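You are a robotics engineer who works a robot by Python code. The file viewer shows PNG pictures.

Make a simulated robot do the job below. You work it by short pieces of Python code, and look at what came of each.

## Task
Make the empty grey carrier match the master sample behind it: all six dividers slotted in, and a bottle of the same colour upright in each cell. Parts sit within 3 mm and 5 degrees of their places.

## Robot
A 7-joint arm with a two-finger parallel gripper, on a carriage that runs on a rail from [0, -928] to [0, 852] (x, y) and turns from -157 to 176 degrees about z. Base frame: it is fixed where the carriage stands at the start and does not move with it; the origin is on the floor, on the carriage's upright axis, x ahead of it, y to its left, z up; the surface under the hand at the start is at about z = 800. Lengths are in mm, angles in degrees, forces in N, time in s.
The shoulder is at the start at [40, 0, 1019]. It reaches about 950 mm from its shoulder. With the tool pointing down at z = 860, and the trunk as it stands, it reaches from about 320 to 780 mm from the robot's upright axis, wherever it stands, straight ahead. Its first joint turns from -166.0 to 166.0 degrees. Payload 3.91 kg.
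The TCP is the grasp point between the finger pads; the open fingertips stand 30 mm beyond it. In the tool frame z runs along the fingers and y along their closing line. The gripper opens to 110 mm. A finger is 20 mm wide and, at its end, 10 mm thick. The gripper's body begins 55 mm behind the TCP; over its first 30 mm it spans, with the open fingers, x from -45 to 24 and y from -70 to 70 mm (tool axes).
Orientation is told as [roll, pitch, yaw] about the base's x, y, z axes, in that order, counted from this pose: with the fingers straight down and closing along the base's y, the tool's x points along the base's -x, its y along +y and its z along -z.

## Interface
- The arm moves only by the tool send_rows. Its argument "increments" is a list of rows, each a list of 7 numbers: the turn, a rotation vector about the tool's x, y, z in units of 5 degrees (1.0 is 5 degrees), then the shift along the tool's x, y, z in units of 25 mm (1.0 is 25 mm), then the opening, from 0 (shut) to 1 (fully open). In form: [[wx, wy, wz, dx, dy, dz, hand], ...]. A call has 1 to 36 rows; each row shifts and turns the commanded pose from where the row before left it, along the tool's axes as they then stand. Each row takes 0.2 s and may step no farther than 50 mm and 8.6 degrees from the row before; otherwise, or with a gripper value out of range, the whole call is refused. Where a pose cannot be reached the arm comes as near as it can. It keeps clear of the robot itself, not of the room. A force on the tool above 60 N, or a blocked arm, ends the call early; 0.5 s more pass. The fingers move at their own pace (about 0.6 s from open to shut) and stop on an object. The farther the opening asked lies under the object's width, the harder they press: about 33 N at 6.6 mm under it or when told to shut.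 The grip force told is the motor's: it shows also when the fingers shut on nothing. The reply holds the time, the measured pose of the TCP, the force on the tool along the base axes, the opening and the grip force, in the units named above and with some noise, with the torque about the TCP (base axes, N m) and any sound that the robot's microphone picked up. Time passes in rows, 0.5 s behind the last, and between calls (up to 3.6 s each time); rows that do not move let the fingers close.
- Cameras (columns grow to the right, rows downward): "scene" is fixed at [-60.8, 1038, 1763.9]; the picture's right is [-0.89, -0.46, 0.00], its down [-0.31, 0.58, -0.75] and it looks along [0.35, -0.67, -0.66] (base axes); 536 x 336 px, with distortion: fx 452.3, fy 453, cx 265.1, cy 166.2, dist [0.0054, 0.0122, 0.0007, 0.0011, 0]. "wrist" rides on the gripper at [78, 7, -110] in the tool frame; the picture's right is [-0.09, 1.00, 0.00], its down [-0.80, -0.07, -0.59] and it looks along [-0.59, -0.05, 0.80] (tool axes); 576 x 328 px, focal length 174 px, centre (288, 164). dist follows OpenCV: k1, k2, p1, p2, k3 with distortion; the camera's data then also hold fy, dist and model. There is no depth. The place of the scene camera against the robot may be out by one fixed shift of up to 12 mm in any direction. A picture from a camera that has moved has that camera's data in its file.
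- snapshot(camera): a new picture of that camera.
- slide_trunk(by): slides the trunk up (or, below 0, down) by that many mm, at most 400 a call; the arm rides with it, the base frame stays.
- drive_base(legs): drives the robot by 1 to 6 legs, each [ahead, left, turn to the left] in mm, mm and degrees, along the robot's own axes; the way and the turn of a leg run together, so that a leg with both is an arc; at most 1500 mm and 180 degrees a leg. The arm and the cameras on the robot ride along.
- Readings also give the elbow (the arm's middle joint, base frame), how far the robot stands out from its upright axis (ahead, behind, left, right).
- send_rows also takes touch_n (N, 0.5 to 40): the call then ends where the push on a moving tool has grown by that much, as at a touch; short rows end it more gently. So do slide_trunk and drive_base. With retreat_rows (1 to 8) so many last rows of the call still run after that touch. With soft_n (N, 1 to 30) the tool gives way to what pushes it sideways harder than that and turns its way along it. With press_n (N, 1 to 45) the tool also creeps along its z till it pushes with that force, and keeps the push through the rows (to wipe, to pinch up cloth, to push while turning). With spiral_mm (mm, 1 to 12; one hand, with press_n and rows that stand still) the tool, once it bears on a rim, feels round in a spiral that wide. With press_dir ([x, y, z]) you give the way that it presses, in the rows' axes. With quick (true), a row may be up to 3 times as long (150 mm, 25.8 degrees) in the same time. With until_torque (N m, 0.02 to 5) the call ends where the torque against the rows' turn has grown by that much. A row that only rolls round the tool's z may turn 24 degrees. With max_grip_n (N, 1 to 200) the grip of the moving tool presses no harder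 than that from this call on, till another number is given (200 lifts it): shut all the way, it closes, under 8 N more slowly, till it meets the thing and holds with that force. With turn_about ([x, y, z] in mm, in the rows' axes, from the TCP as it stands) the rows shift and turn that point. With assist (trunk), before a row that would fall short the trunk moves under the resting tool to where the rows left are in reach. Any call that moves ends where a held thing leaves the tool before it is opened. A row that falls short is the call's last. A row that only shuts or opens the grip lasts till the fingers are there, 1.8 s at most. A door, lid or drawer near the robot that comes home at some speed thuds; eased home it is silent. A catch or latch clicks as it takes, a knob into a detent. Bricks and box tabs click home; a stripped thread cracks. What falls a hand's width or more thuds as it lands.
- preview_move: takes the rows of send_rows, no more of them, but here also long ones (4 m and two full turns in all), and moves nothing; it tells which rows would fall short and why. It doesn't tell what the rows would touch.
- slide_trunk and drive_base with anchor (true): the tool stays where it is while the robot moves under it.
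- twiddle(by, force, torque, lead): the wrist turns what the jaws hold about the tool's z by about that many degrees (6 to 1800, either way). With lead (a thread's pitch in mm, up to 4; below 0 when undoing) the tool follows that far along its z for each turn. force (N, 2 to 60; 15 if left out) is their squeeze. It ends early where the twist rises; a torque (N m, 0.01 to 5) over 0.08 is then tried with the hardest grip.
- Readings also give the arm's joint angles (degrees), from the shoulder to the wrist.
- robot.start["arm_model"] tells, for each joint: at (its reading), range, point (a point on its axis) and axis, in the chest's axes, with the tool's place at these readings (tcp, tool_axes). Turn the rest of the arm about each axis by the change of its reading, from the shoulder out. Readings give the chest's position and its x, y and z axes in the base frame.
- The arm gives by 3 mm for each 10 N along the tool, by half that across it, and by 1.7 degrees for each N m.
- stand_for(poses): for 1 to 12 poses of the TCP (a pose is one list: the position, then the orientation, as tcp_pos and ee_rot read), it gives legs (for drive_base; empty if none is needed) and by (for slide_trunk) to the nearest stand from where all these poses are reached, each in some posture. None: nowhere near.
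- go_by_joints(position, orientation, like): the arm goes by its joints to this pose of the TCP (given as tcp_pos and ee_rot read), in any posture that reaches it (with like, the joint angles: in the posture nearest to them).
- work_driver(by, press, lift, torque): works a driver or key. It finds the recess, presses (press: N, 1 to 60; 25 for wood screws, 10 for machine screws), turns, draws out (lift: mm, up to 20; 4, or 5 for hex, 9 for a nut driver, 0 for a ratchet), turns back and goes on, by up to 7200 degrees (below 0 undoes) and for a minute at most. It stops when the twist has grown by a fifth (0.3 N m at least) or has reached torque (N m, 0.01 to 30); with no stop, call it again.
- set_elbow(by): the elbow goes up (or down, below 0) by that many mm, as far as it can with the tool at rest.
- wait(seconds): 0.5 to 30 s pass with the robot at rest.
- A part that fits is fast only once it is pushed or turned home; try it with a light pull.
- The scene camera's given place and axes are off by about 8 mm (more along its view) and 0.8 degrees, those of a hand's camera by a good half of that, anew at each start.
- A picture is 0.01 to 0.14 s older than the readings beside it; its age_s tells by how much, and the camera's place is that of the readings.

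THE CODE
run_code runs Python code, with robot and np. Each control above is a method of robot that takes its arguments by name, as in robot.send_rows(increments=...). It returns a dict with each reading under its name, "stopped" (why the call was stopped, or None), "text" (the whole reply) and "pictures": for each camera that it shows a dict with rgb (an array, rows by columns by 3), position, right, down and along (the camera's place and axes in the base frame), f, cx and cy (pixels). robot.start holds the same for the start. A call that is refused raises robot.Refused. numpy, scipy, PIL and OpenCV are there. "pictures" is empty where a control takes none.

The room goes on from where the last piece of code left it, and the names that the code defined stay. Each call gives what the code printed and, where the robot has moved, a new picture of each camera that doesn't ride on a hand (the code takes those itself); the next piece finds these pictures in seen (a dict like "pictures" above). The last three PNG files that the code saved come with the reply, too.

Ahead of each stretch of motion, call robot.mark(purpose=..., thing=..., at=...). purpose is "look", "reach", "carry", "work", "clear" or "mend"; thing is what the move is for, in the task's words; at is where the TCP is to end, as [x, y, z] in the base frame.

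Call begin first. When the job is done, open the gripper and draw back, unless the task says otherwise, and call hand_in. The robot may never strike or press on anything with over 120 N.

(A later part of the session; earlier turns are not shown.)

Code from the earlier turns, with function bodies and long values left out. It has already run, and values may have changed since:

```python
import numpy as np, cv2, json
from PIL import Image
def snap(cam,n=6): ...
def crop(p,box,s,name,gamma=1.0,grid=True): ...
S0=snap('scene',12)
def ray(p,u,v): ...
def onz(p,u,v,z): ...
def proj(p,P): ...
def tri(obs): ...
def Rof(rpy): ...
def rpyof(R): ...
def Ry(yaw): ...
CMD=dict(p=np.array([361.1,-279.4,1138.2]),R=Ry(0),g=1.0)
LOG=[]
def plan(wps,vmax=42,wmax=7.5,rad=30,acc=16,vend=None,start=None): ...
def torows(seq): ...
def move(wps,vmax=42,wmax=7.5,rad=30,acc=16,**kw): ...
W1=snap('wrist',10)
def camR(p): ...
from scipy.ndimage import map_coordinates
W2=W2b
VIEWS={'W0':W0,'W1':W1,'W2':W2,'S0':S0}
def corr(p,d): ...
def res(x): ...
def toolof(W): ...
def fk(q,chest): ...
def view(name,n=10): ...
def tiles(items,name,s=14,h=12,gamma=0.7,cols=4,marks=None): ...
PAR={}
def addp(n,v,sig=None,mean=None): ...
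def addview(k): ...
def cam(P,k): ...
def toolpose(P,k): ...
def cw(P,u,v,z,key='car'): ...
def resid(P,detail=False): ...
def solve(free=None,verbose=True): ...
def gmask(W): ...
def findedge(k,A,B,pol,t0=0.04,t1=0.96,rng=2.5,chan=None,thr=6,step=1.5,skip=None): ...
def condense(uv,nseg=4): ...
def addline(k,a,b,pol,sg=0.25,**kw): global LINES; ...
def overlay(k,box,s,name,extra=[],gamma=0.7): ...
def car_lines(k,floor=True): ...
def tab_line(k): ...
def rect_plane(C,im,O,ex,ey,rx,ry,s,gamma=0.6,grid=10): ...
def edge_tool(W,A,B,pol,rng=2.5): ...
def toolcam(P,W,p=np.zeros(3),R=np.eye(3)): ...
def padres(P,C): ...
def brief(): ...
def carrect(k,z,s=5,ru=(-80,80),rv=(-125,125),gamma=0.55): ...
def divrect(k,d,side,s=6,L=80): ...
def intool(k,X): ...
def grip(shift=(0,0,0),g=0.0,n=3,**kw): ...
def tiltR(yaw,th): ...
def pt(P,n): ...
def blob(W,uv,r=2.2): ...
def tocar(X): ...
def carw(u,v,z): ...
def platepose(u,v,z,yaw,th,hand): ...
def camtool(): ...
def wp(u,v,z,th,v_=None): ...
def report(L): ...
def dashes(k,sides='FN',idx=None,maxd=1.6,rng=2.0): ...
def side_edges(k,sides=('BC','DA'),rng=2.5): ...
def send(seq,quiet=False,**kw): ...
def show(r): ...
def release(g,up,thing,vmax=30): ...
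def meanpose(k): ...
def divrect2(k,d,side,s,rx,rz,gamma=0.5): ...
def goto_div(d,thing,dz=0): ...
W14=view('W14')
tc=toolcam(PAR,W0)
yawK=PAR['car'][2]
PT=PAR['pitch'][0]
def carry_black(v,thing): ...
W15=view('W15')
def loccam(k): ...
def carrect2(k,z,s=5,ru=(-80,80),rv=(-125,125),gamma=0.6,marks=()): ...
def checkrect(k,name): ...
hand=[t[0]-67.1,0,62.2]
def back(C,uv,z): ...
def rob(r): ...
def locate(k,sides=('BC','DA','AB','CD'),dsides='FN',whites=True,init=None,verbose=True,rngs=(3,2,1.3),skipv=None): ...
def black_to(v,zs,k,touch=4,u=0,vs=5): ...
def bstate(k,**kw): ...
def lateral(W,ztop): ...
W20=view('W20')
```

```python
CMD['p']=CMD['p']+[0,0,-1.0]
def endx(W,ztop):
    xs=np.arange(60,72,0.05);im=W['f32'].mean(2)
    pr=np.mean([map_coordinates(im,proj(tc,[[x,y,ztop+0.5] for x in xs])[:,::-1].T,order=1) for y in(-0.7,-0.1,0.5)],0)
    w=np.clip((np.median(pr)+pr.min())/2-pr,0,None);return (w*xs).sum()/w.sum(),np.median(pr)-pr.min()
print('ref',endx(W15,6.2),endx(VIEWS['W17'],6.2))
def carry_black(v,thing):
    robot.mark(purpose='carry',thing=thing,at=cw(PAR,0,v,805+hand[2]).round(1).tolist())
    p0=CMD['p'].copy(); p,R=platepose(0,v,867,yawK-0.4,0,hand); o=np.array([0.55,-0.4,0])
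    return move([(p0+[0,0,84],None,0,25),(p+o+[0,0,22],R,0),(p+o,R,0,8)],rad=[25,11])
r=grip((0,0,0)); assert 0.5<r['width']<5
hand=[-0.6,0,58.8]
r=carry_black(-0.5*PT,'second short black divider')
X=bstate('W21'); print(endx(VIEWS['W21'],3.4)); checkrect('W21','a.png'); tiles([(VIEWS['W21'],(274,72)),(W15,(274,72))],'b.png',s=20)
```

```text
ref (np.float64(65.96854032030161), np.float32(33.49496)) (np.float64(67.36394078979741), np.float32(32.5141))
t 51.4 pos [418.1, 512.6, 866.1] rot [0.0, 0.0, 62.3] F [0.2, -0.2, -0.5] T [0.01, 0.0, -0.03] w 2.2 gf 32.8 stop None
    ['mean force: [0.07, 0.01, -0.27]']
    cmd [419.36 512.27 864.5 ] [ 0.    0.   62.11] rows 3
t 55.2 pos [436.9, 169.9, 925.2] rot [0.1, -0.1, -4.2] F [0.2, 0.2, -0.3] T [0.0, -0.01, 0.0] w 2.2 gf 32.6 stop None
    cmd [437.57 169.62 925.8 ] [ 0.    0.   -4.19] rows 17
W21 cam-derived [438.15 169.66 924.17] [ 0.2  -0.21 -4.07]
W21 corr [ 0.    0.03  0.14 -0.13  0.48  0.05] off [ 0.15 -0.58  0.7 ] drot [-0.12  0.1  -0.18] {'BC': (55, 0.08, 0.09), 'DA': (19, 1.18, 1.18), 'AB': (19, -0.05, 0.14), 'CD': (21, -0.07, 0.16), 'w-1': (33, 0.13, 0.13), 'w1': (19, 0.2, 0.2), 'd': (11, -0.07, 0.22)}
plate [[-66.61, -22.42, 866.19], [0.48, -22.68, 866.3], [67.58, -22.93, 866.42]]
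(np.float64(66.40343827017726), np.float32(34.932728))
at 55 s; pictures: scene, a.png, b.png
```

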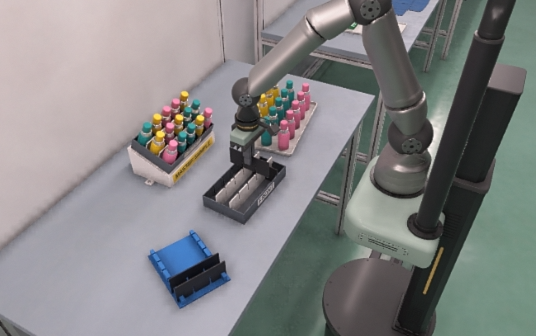

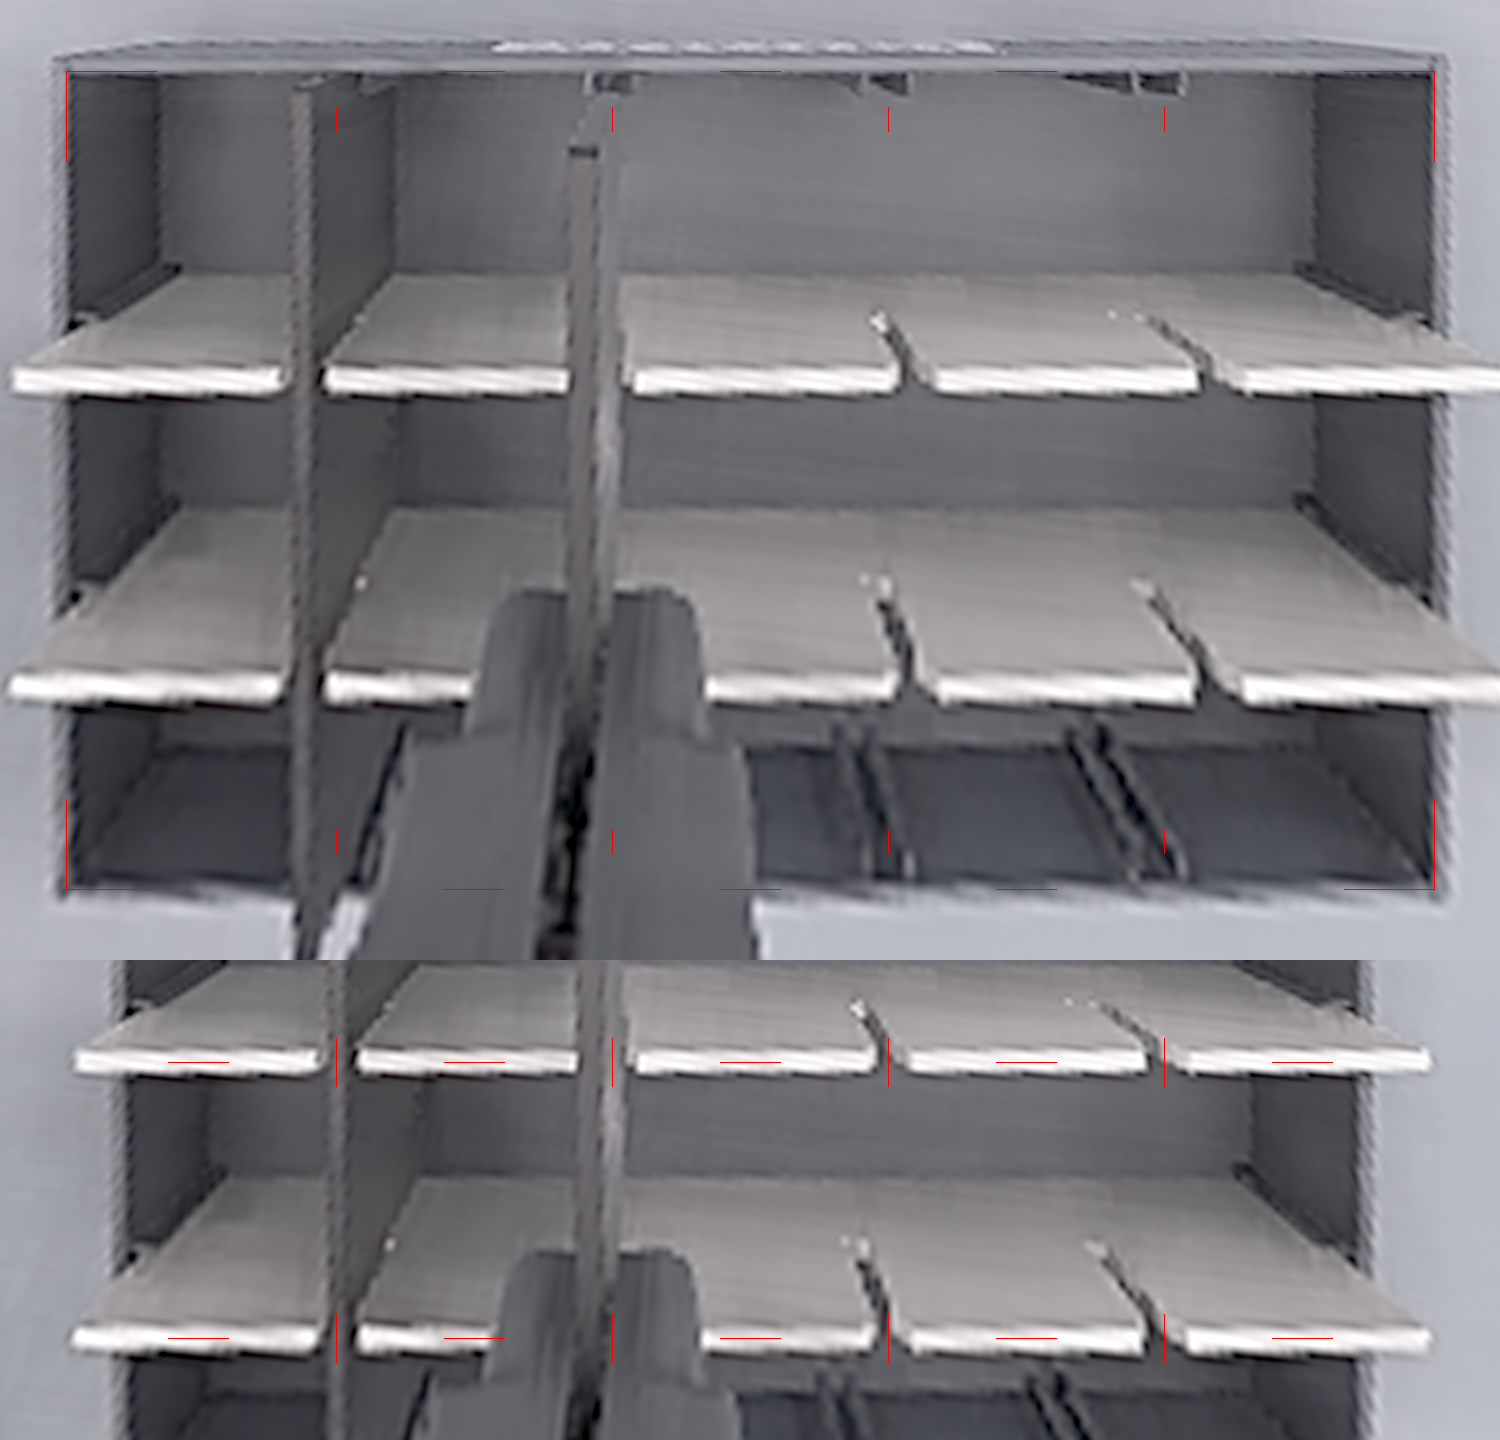

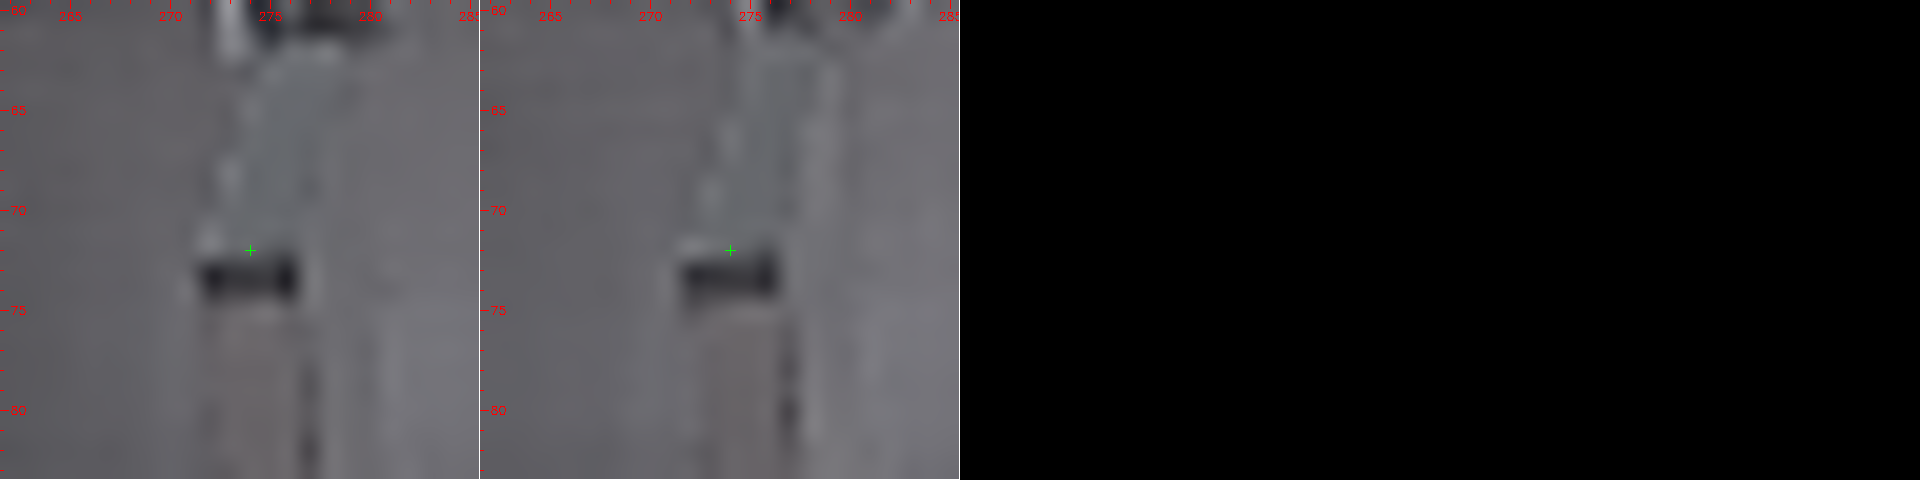

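```python
hand=[-0.35,0,59.5]
r=black_to(-0.5*PT+0.15,[860,801.0],'W21',u=0.1,touch=4)
X=bstate('W22'); crop(VIEWS['W22'],(150,0,576,220),4,'a.png',0.7)
```

```text
t 58.8 pos [437.2, 169.2, 864.5] rot [0.1, 0.0, -4.1] F [1.8, -0.4, 0.9] T [0.0, 0.06, 0.04] w 2.2 gf 33.1 stop stopped in row 14: the force on the tool changed by as much as was asked; the commanded po
    cmd [437.53 169.57 864.5 ] [ 0.    0.   -3.97] rows 14
W22 cam-derived [437.92 170.65 864.25] [ 0.15 -0.2  -4.01]
W22 corr [ 0.03  0.02  0.08 -0.5  -0.06 -0.13] off [ 0.48 -0.17  0.21] drot [-0.13  0.06 -0.01] {'BC': (77, 0.11, 0.12), 'AB': (27, -0.15, 0.2), 'CD': (24, -0.07, 0.08), 'w-1': (38, 0.65, 0.68), 'w1': (25, 0.52, 0.52), 'd': (6, 0.15, 0.19)}
plate [[-67.24, -22.95, 804.72], [-0.14, -23.15, 804.79], [66.96, -23.35, 804.85]]
at 59 s; pictures: scene, a.png
```

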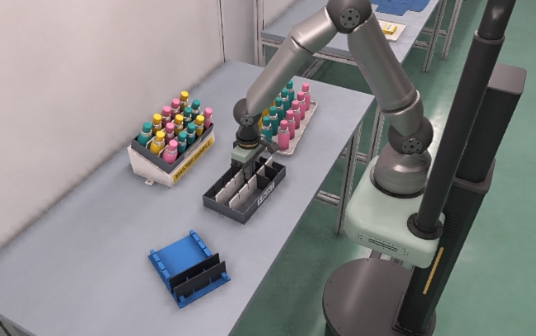

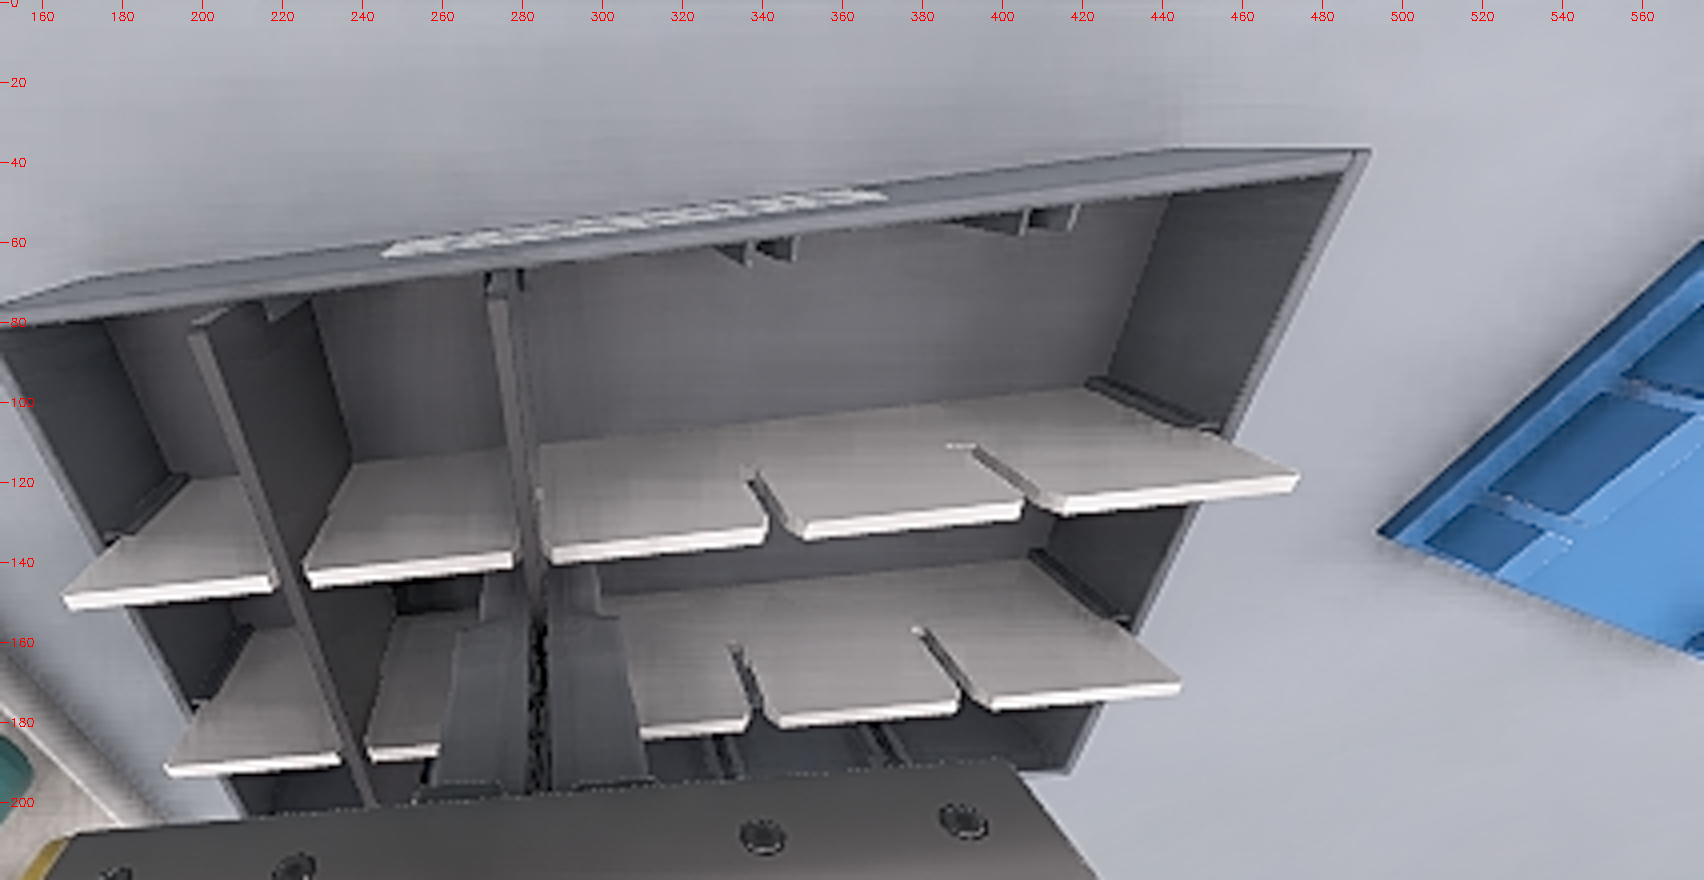

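```python
def fetch_black(d,v,thing,kA,kB):
    global hand
    r=goto_div(d,thing); W=view(kA); z=meanpose(kA)[0][2]
    lat=lateral(W,z-861); print('lateral',lat.round(2),'z',z); assert np.ptp(lat)<1 and abs(lat.mean())<3
    r=grip((0,float(lat.mean()),0)); assert 0.5<r['width']<5
    hand=[-0.5,0,z-805.2]
    carry_black(v,thing)
    view(kB); e=endx(VIEWS[kB],z-861); print('end',e); hand[0]=e[0]+0.45-67.1
    p,R=locate(kB); X=tocar([p+R@(np.array(hand)+[x,0,0]) for x in(67.1,0,-67.1)]); print('hand',hand,'plate',X.round(2).tolist())
    checkrect(kB,'a.png'); tiles([(VIEWS[kB],(274,72)),(W15,(274,72))],'b.png',s=20,cols=2)
release(18,44,'second short black divider')
fetch_black('k3',0.5*PT,'third short black divider','W23','W24')
```

```text
t 60.7 pos [437.0, 170.0, 907.6] rot [0.1, 0.0, -4.1] F [0.4, -0.5, 0.3] T [-0.01, 0.01, -0.01] w 18.1 gf 0.0 stop None
    cmd [437.53 169.57 908.5 ] [ 0.    0.   -3.97] rows 5
t 64.0 pos [392.7, 526.9, 865.6] rot [0.0, 0.2, 62.3] F [-0.3, 0.8, 0.4] T [0.02, -0.03, 0.01] w 18.1 gf 0.0 stop None
    cmd [392.67 526.54 865.5 ] [ 0.    0.   62.27] rows 14
W23 cam-derived [390.85 526.35 863.39] [ 0.03  0.08 62.26]
lateral [0.18 0.23 0.32 0.41 0.31 0.36 0.41 0.35 0.26] z 864.8299385970992
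t 64.9 pos [392.7, 526.8, 865.7] rot [0.0, 0.2, 62.3] F [-0.4, -0.2, -0.4] T [0.02, 0.0, 0.01] w 1.9 gf 33.0 stop None
    ['mean force: [0.0, 0.05, 0.1]']
    cmd [392.39 526.69 865.5 ] [ 0.    0.   62.27] rows 3
t 68.7 pos [441.5, 216.0, 925.6] rot [0.0, 0.0, -3.9] F [-0.5, 0.2, -0.6] T [0.0, 0.01, 0.02] w 1.9 gf 33.2 stop None
    cmd [440.71 215.53 926.63] [ 0.    0.   -4.19] rows 17
W24 cam-derived [441.03 216.9  925.64] [ 0.09  0.03 -3.75]
end (np.float64(66.89596373808568), np.float32(37.15262))
W24 corr [-0.01  0.02  0.15 -0.45 -0.42 -0.07] off [ 0.08 -0.2   0.74] drot [-0.02 -0.03 -0.44] {'BC': (54, 0.08, 0.09), 'DA': (19, 0.45, 0.79), 'AB': (21, -0.03, 0.18), 'CD': (20, -0.04, 0.08), 'w-1': (32, 0.14, 0.14), 'w1': (19, 0.22, 0.22), 'd': (8, -0.14, 0.24)}
hand [np.float64(0.24596373808569183), 0, np.float64(59.62993859709911)] plate [[-67.4, 22.81, 866.3], [-0.3, 22.86, 866.26], [66.8, 22.91, 866.22]]
at 69 s; pictures: scene, a.png, b.png
```

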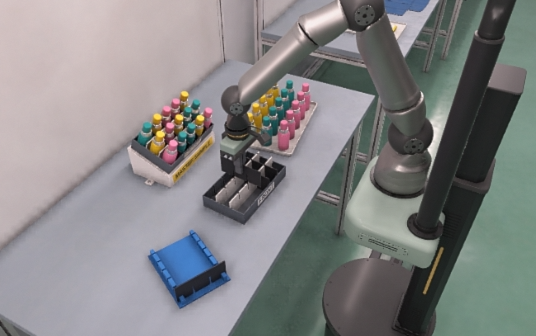

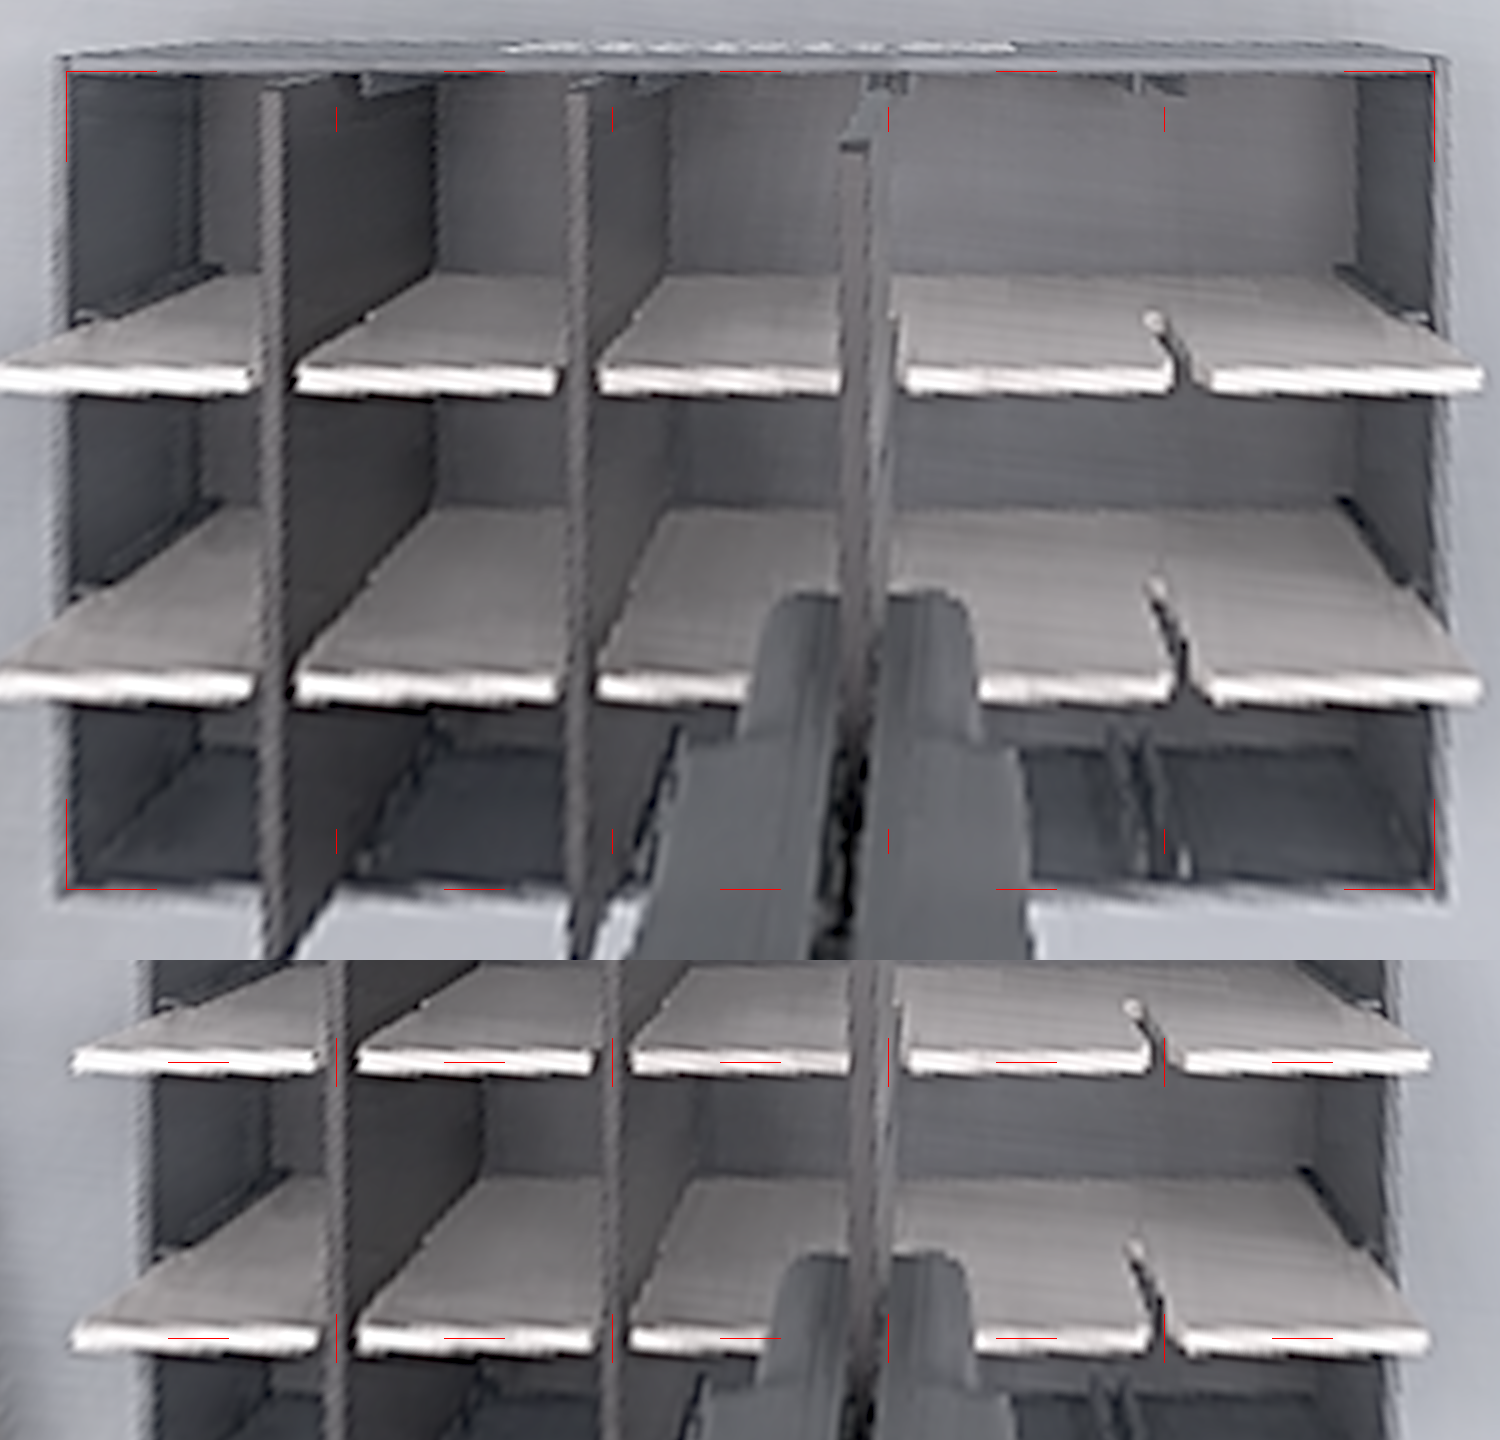

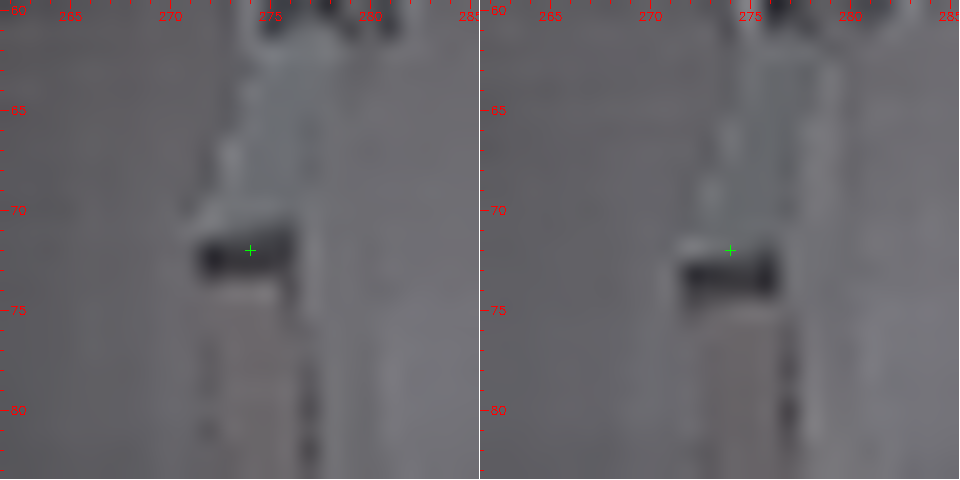

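```python
r=black_to(0.5*PT,[860,801.0],'W24',u=0.15,touch=4)
X=bstate('W25'); crop(VIEWS['W25'],(50,0,476,220),4,'c.png',0.7)
assert X[:,2].max()<807
release(18,44,'third short black divider')
fetch_black('k4',1.5*PT,'fourth short black divider','W26','W27')
```

```text
t 72.2 pos [442.5, 215.0, 864.7] rot [0.0, 0.0, -3.9] F [0.3, 0.4, 0.6] T [0.03, 0.01, -0.01] w 1.9 gf 32.5 stop stopped in row 14: the force on the tool changed by as much as was asked; the commanded po
    cmd [441.14 215.66 864.7 ] [ 0.    0.   -4.23] rows 14
W25 cam-derived [441.49 214.58 865.06] [ 0.08 -0.05 -3.75]
W25 corr [ 0.01  0.01  0.19 -0.66  0.79 -0.42] off [ 0.09 -0.21  0.3 ] drot [-0.04  0.01 -0.52] {'BC': (75, 0.09, 0.13), 'AB': (23, -0.16, 0.16), 'CD': (24, -0.0, 0.1), 'w-1': (25, 0.77, 0.77), 'w1': (24, 0.48, 0.48), 'd': (5, 0.19, 0.19)}
plate [[-66.95, 22.97, 804.76], [0.15, 23.06, 804.77], [67.25, 23.15, 804.78]]
t 73.9 pos [441.3, 215.2, 908.5] rot [0.0, 0.0, -3.9] F [-0.1, 0.2, -0.2] T [0.0, -0.02, 0.0] w 18.1 gf 0.1 stop None
    cmd [441.14 215.66 908.7 ] [ 0.    0.   -4.23] rows 5
t 76.9 pos [364.7, 541.5, 863.2] rot [-0.2, -0.1, 62.3] F [0.5, -0.3, -0.3] T [0.03, 0.0, 0.03] w 18.1 gf 0.1 stop None
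    cmd [366.01 540.51 865.5 ] [ 0.    0.   62.41] rows 14
W26 cam-derived [364.17 540.89 863.62] [ 0.03 -0.02 62.5 ]
lateral [-0.41 -0.34 -0.31  0.04  0.02 -0.28 -0.3  -0.4  -0.41] z 864.1075942170037
t 77.9 pos [366.7, 539.1, 865.2] rot [-0.2, -0.2, 62.3] F [-0.1, 0.9, 0.6] T [0.0, -0.04, -0.04] w 2.0 gf 33.1 stop None
    ['mean force: [0.09, -0.09, 0.47]']
    cmd [366.24 540.39 865.5 ] [ 0.    0.   62.41] rows 3
t 81.8 pos [445.0, 261.8, 926.3] rot [0.2, -0.2, -4.1] F [0.2, -0.5, -0.2] T [-0.01, 0.01, -0.03] w 2.0 gf 32.8 stop None
    cmd [443.75 261.44 925.91] [ 0.    0.   -4.19] rows 17
W27 cam-derived [443.45 261.65 925.76] [ 0.1  -0.27 -4.07]
end (np.float64(66.06725537301911), np.float32(25.11243))
W27 corr [-0.02  0.05  0.05 -0.63 -0.45 -0.46] off [0.31 0.26 0.38] drot [-0.09  0.14 -0.13] {'BC': (52, 0.08, 0.09), 'DA': (15, 1.0, 1.0), 'AB': (19, -0.06, 0.16), 'CD': (21, -0.11, 0.2), 'w-1': (31, 0.24, 0.33), 'w1': (20, 0.05, 0.23), 'd': (7, -0.01, 0.18)}
hand [np.float64(-0.5827446269808831), 0, np.float64(58.907594217003634)] plate [[-66.6, 68.78, 866.46], [0.5, 68.47, 866.62], [67.6, 68.16, 866.78]]
at 82 s; pictures: scene, c.png, a.png, b.png
```

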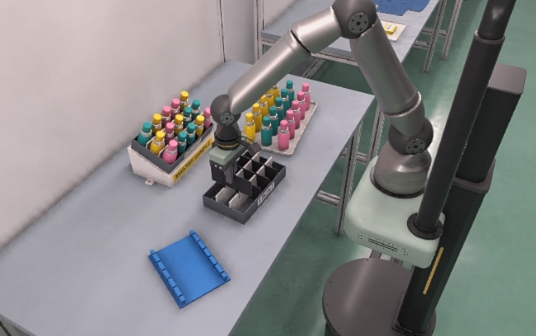

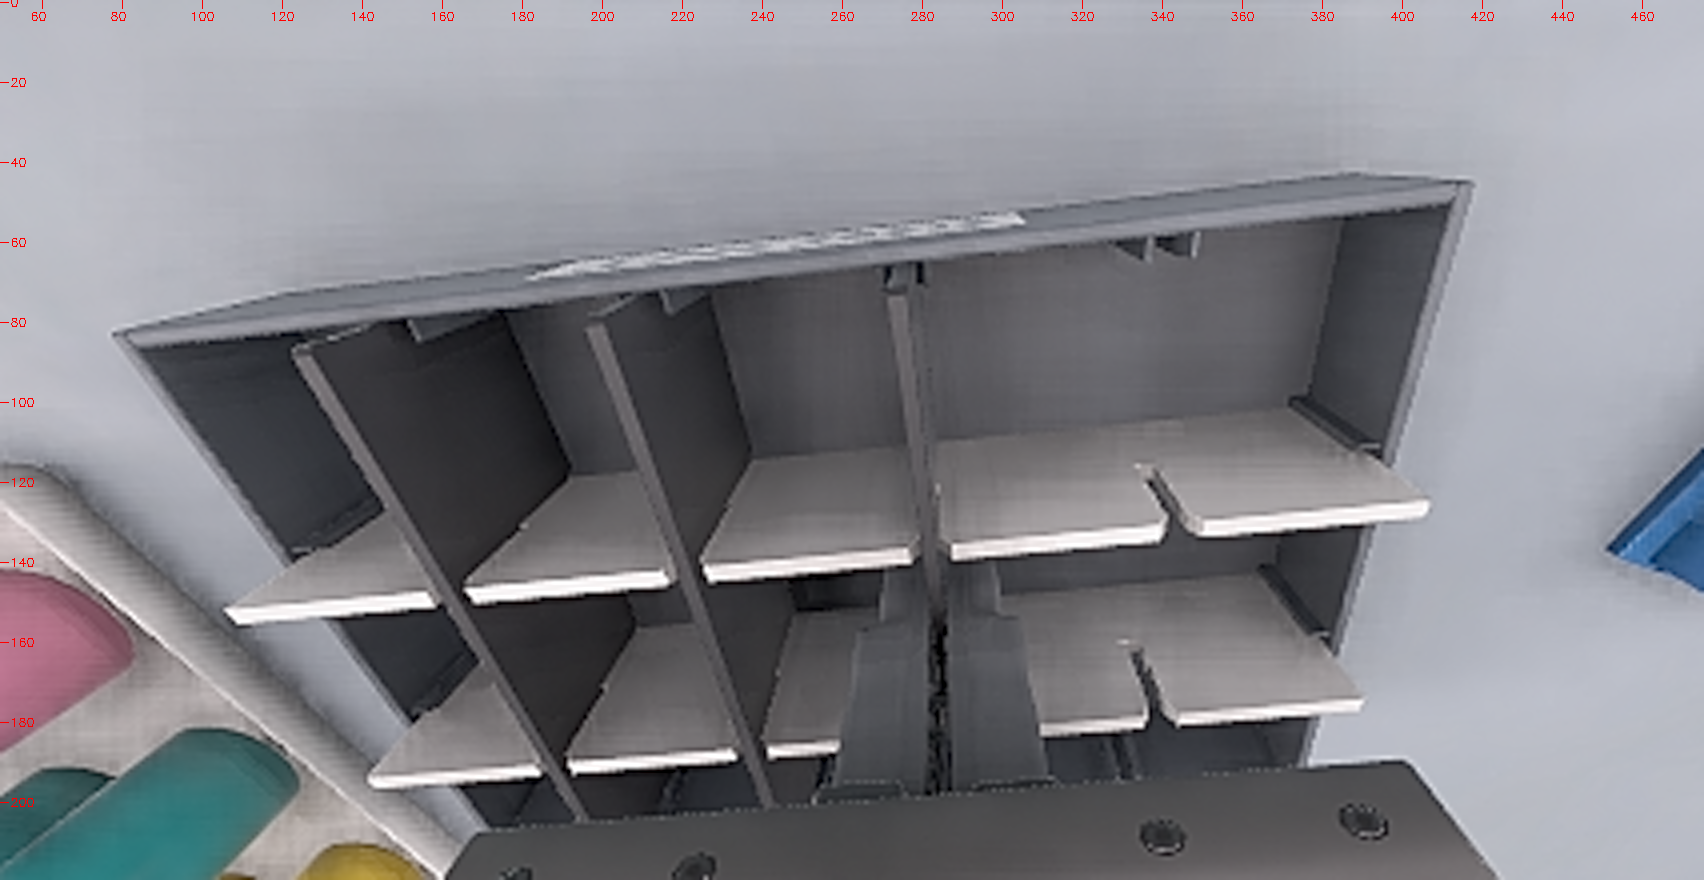

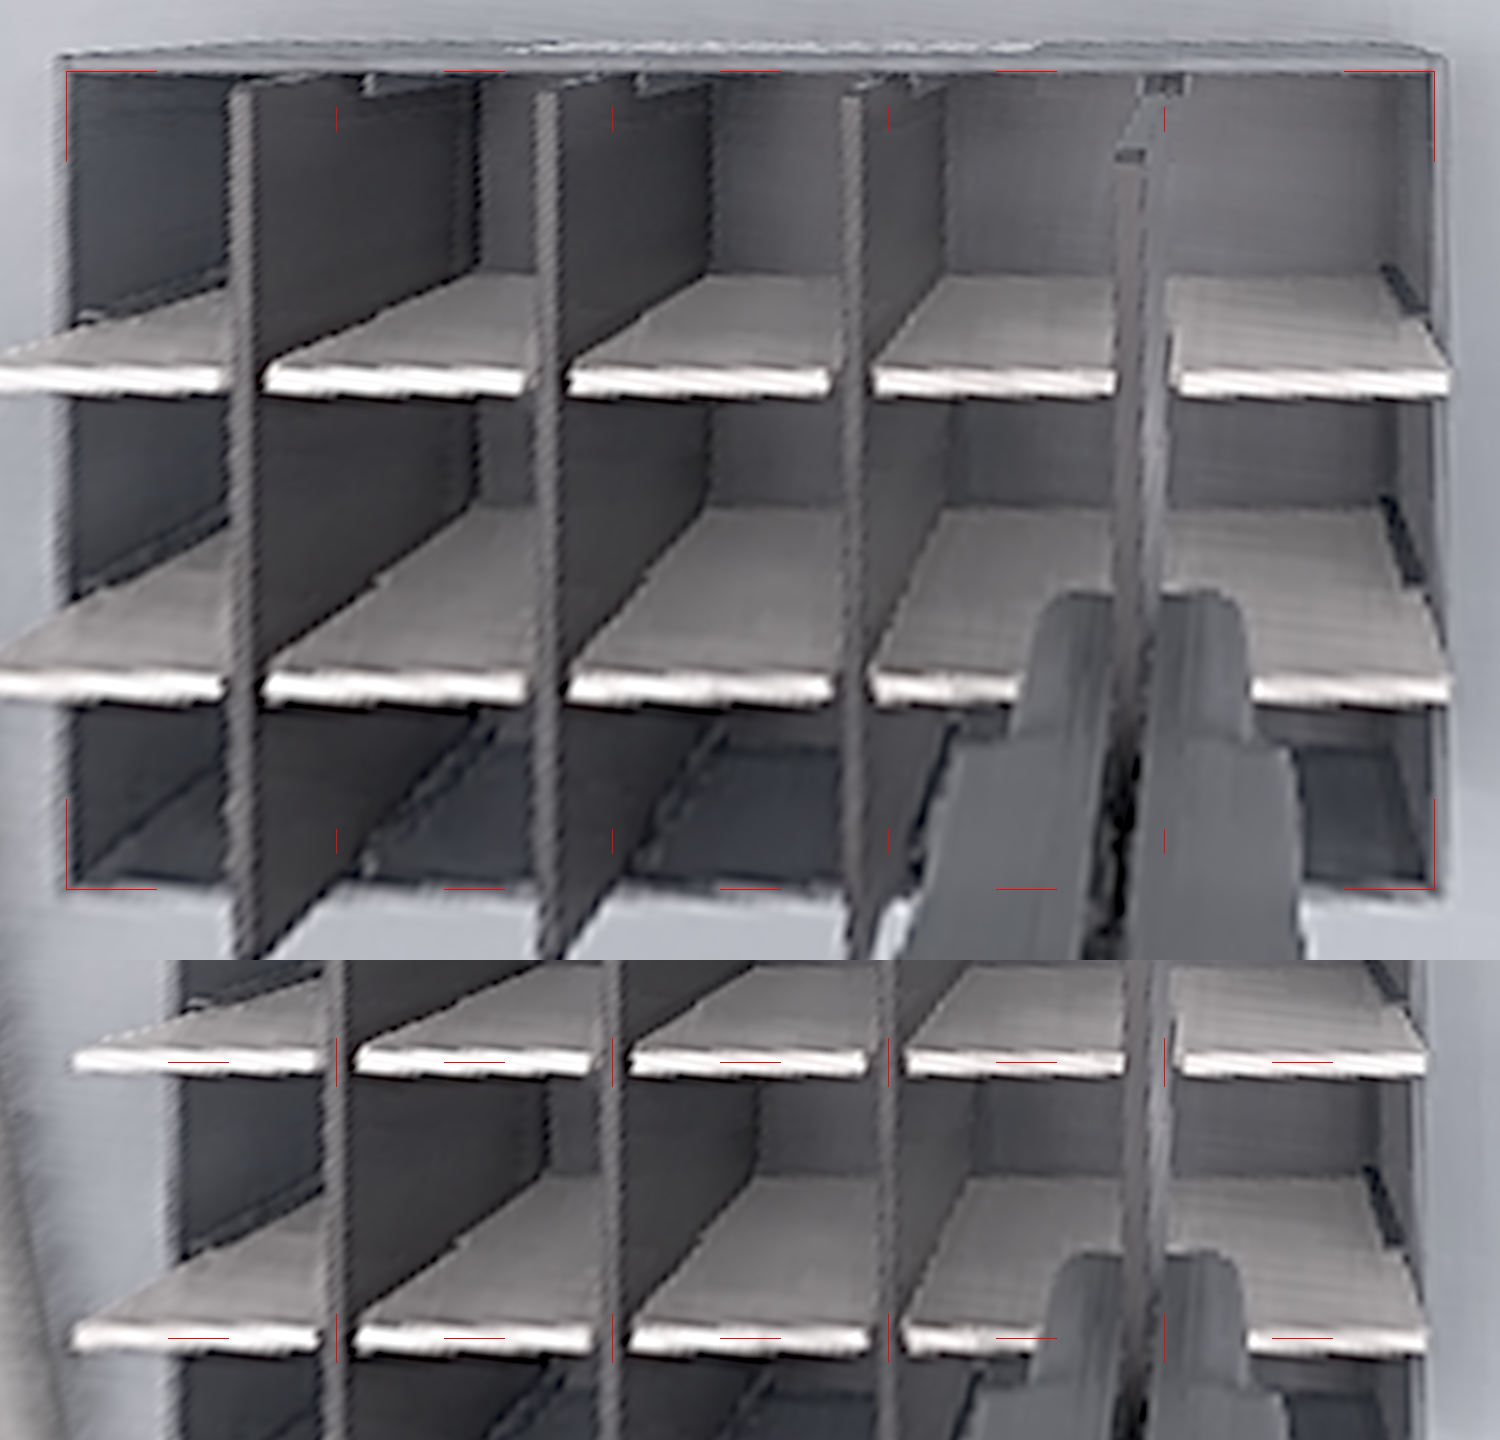

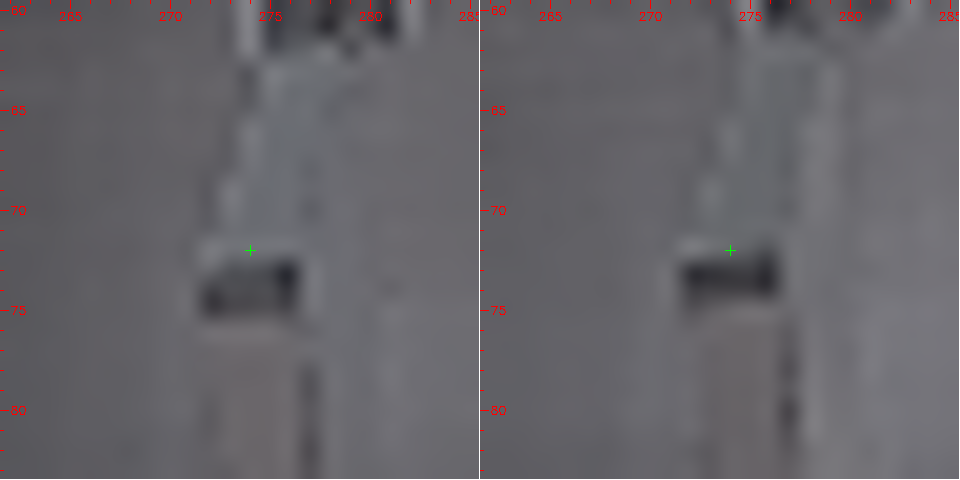

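```python
r=black_to(1.5*PT-0.1,[860,801.0],'W27',u=0.1,touch=4)
X=bstate('W28'); crop(VIEWS['W28'],(0,0,426,220),4,'c.png',0.7)
for c in 'PTY': print([PAR[c+str(i)].round(1).tolist() for i in range(5)])
print(PAR['zcap'])
# bottle profile from an earlier picture
C=cam(PAR,'W1'); ims=[]
for n in ['P0','P1']:
    c=np.r_[PAR[n],0]; d=c[:2]-C['position'][:2]; d/=np.linalg.norm(d)
    ims.append(rect_plane(C,W1['f32'],c,[d[1],-d[0],0],[0,0,-1],(-35,35),(-935,-760),5,0.8))
C=cam(PAR,'S0')
for n in ['P0','Y0']:
    c=np.r_[PAR[n],0]; d=c[:2]-C['position'][:2]; d/=np.linalg.norm(d)
    ims.append(rect_plane(C,S0['f32'],c,[d[1],-d[0],0],[0,0,-1],(-35,35),(-935,-760),5,0.8))
Image.fromarray(np.hstack(ims)).save('a.png')
crop(W2,(0,140,240,328),6,'b.png',0.8)
```

```text
t 85.3 pos [444.3, 263.0, 863.3] rot [0.0, -0.1, -3.6] F [0.6, -0.2, 1.7] T [-0.02, 0.03, -0.02] w 2.0 gf 32.9 stop stopped in row 14: the force on the tool changed by as much as was asked; the commanded po
    cmd [443.52 261.99 863.3 ] [ 0.    0.   -3.92] rows 14
W28 cam-derived [443.51 261.91 863.29] [ 0.08 -0.14 -3.57]
W28 corr [-0.03  0.    0.06 -0.56 -0.72  0.44] off [ 0.3   0.41 -0.44] drot [ 0.    0.1  -0.33] {'BC': (73, 0.05, 0.1), 'AB': (21, -0.1, 0.13), 'CD': (26, -0.01, 0.22), 'w-1': (30, 0.71, 0.71), 'w1': (23, 0.15, 0.16), 'd': (5, 0.08, 0.25)}
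plate [[-66.88, 68.54, 804.72], [0.22, 68.77, 804.83], [67.32, 69.0, 804.94]]
[[424.6, -39.4], [433.7, -97.4], [442.0, -158.6], [459.6, -221.2], [467.6, -281.4]]
[[484.8, -31.2], [493.7, -91.0], [513.4, -152.9], [508.9, -210.2], [529.4, -273.3]]
[[546.1, -24.3], [567.2, -85.3], [560.6, -143.6], [568.5, -203.4], [575.6, -262.7]]
[903.937]
at 85 s; pictures: scene, c.png, a.png, b.png
```

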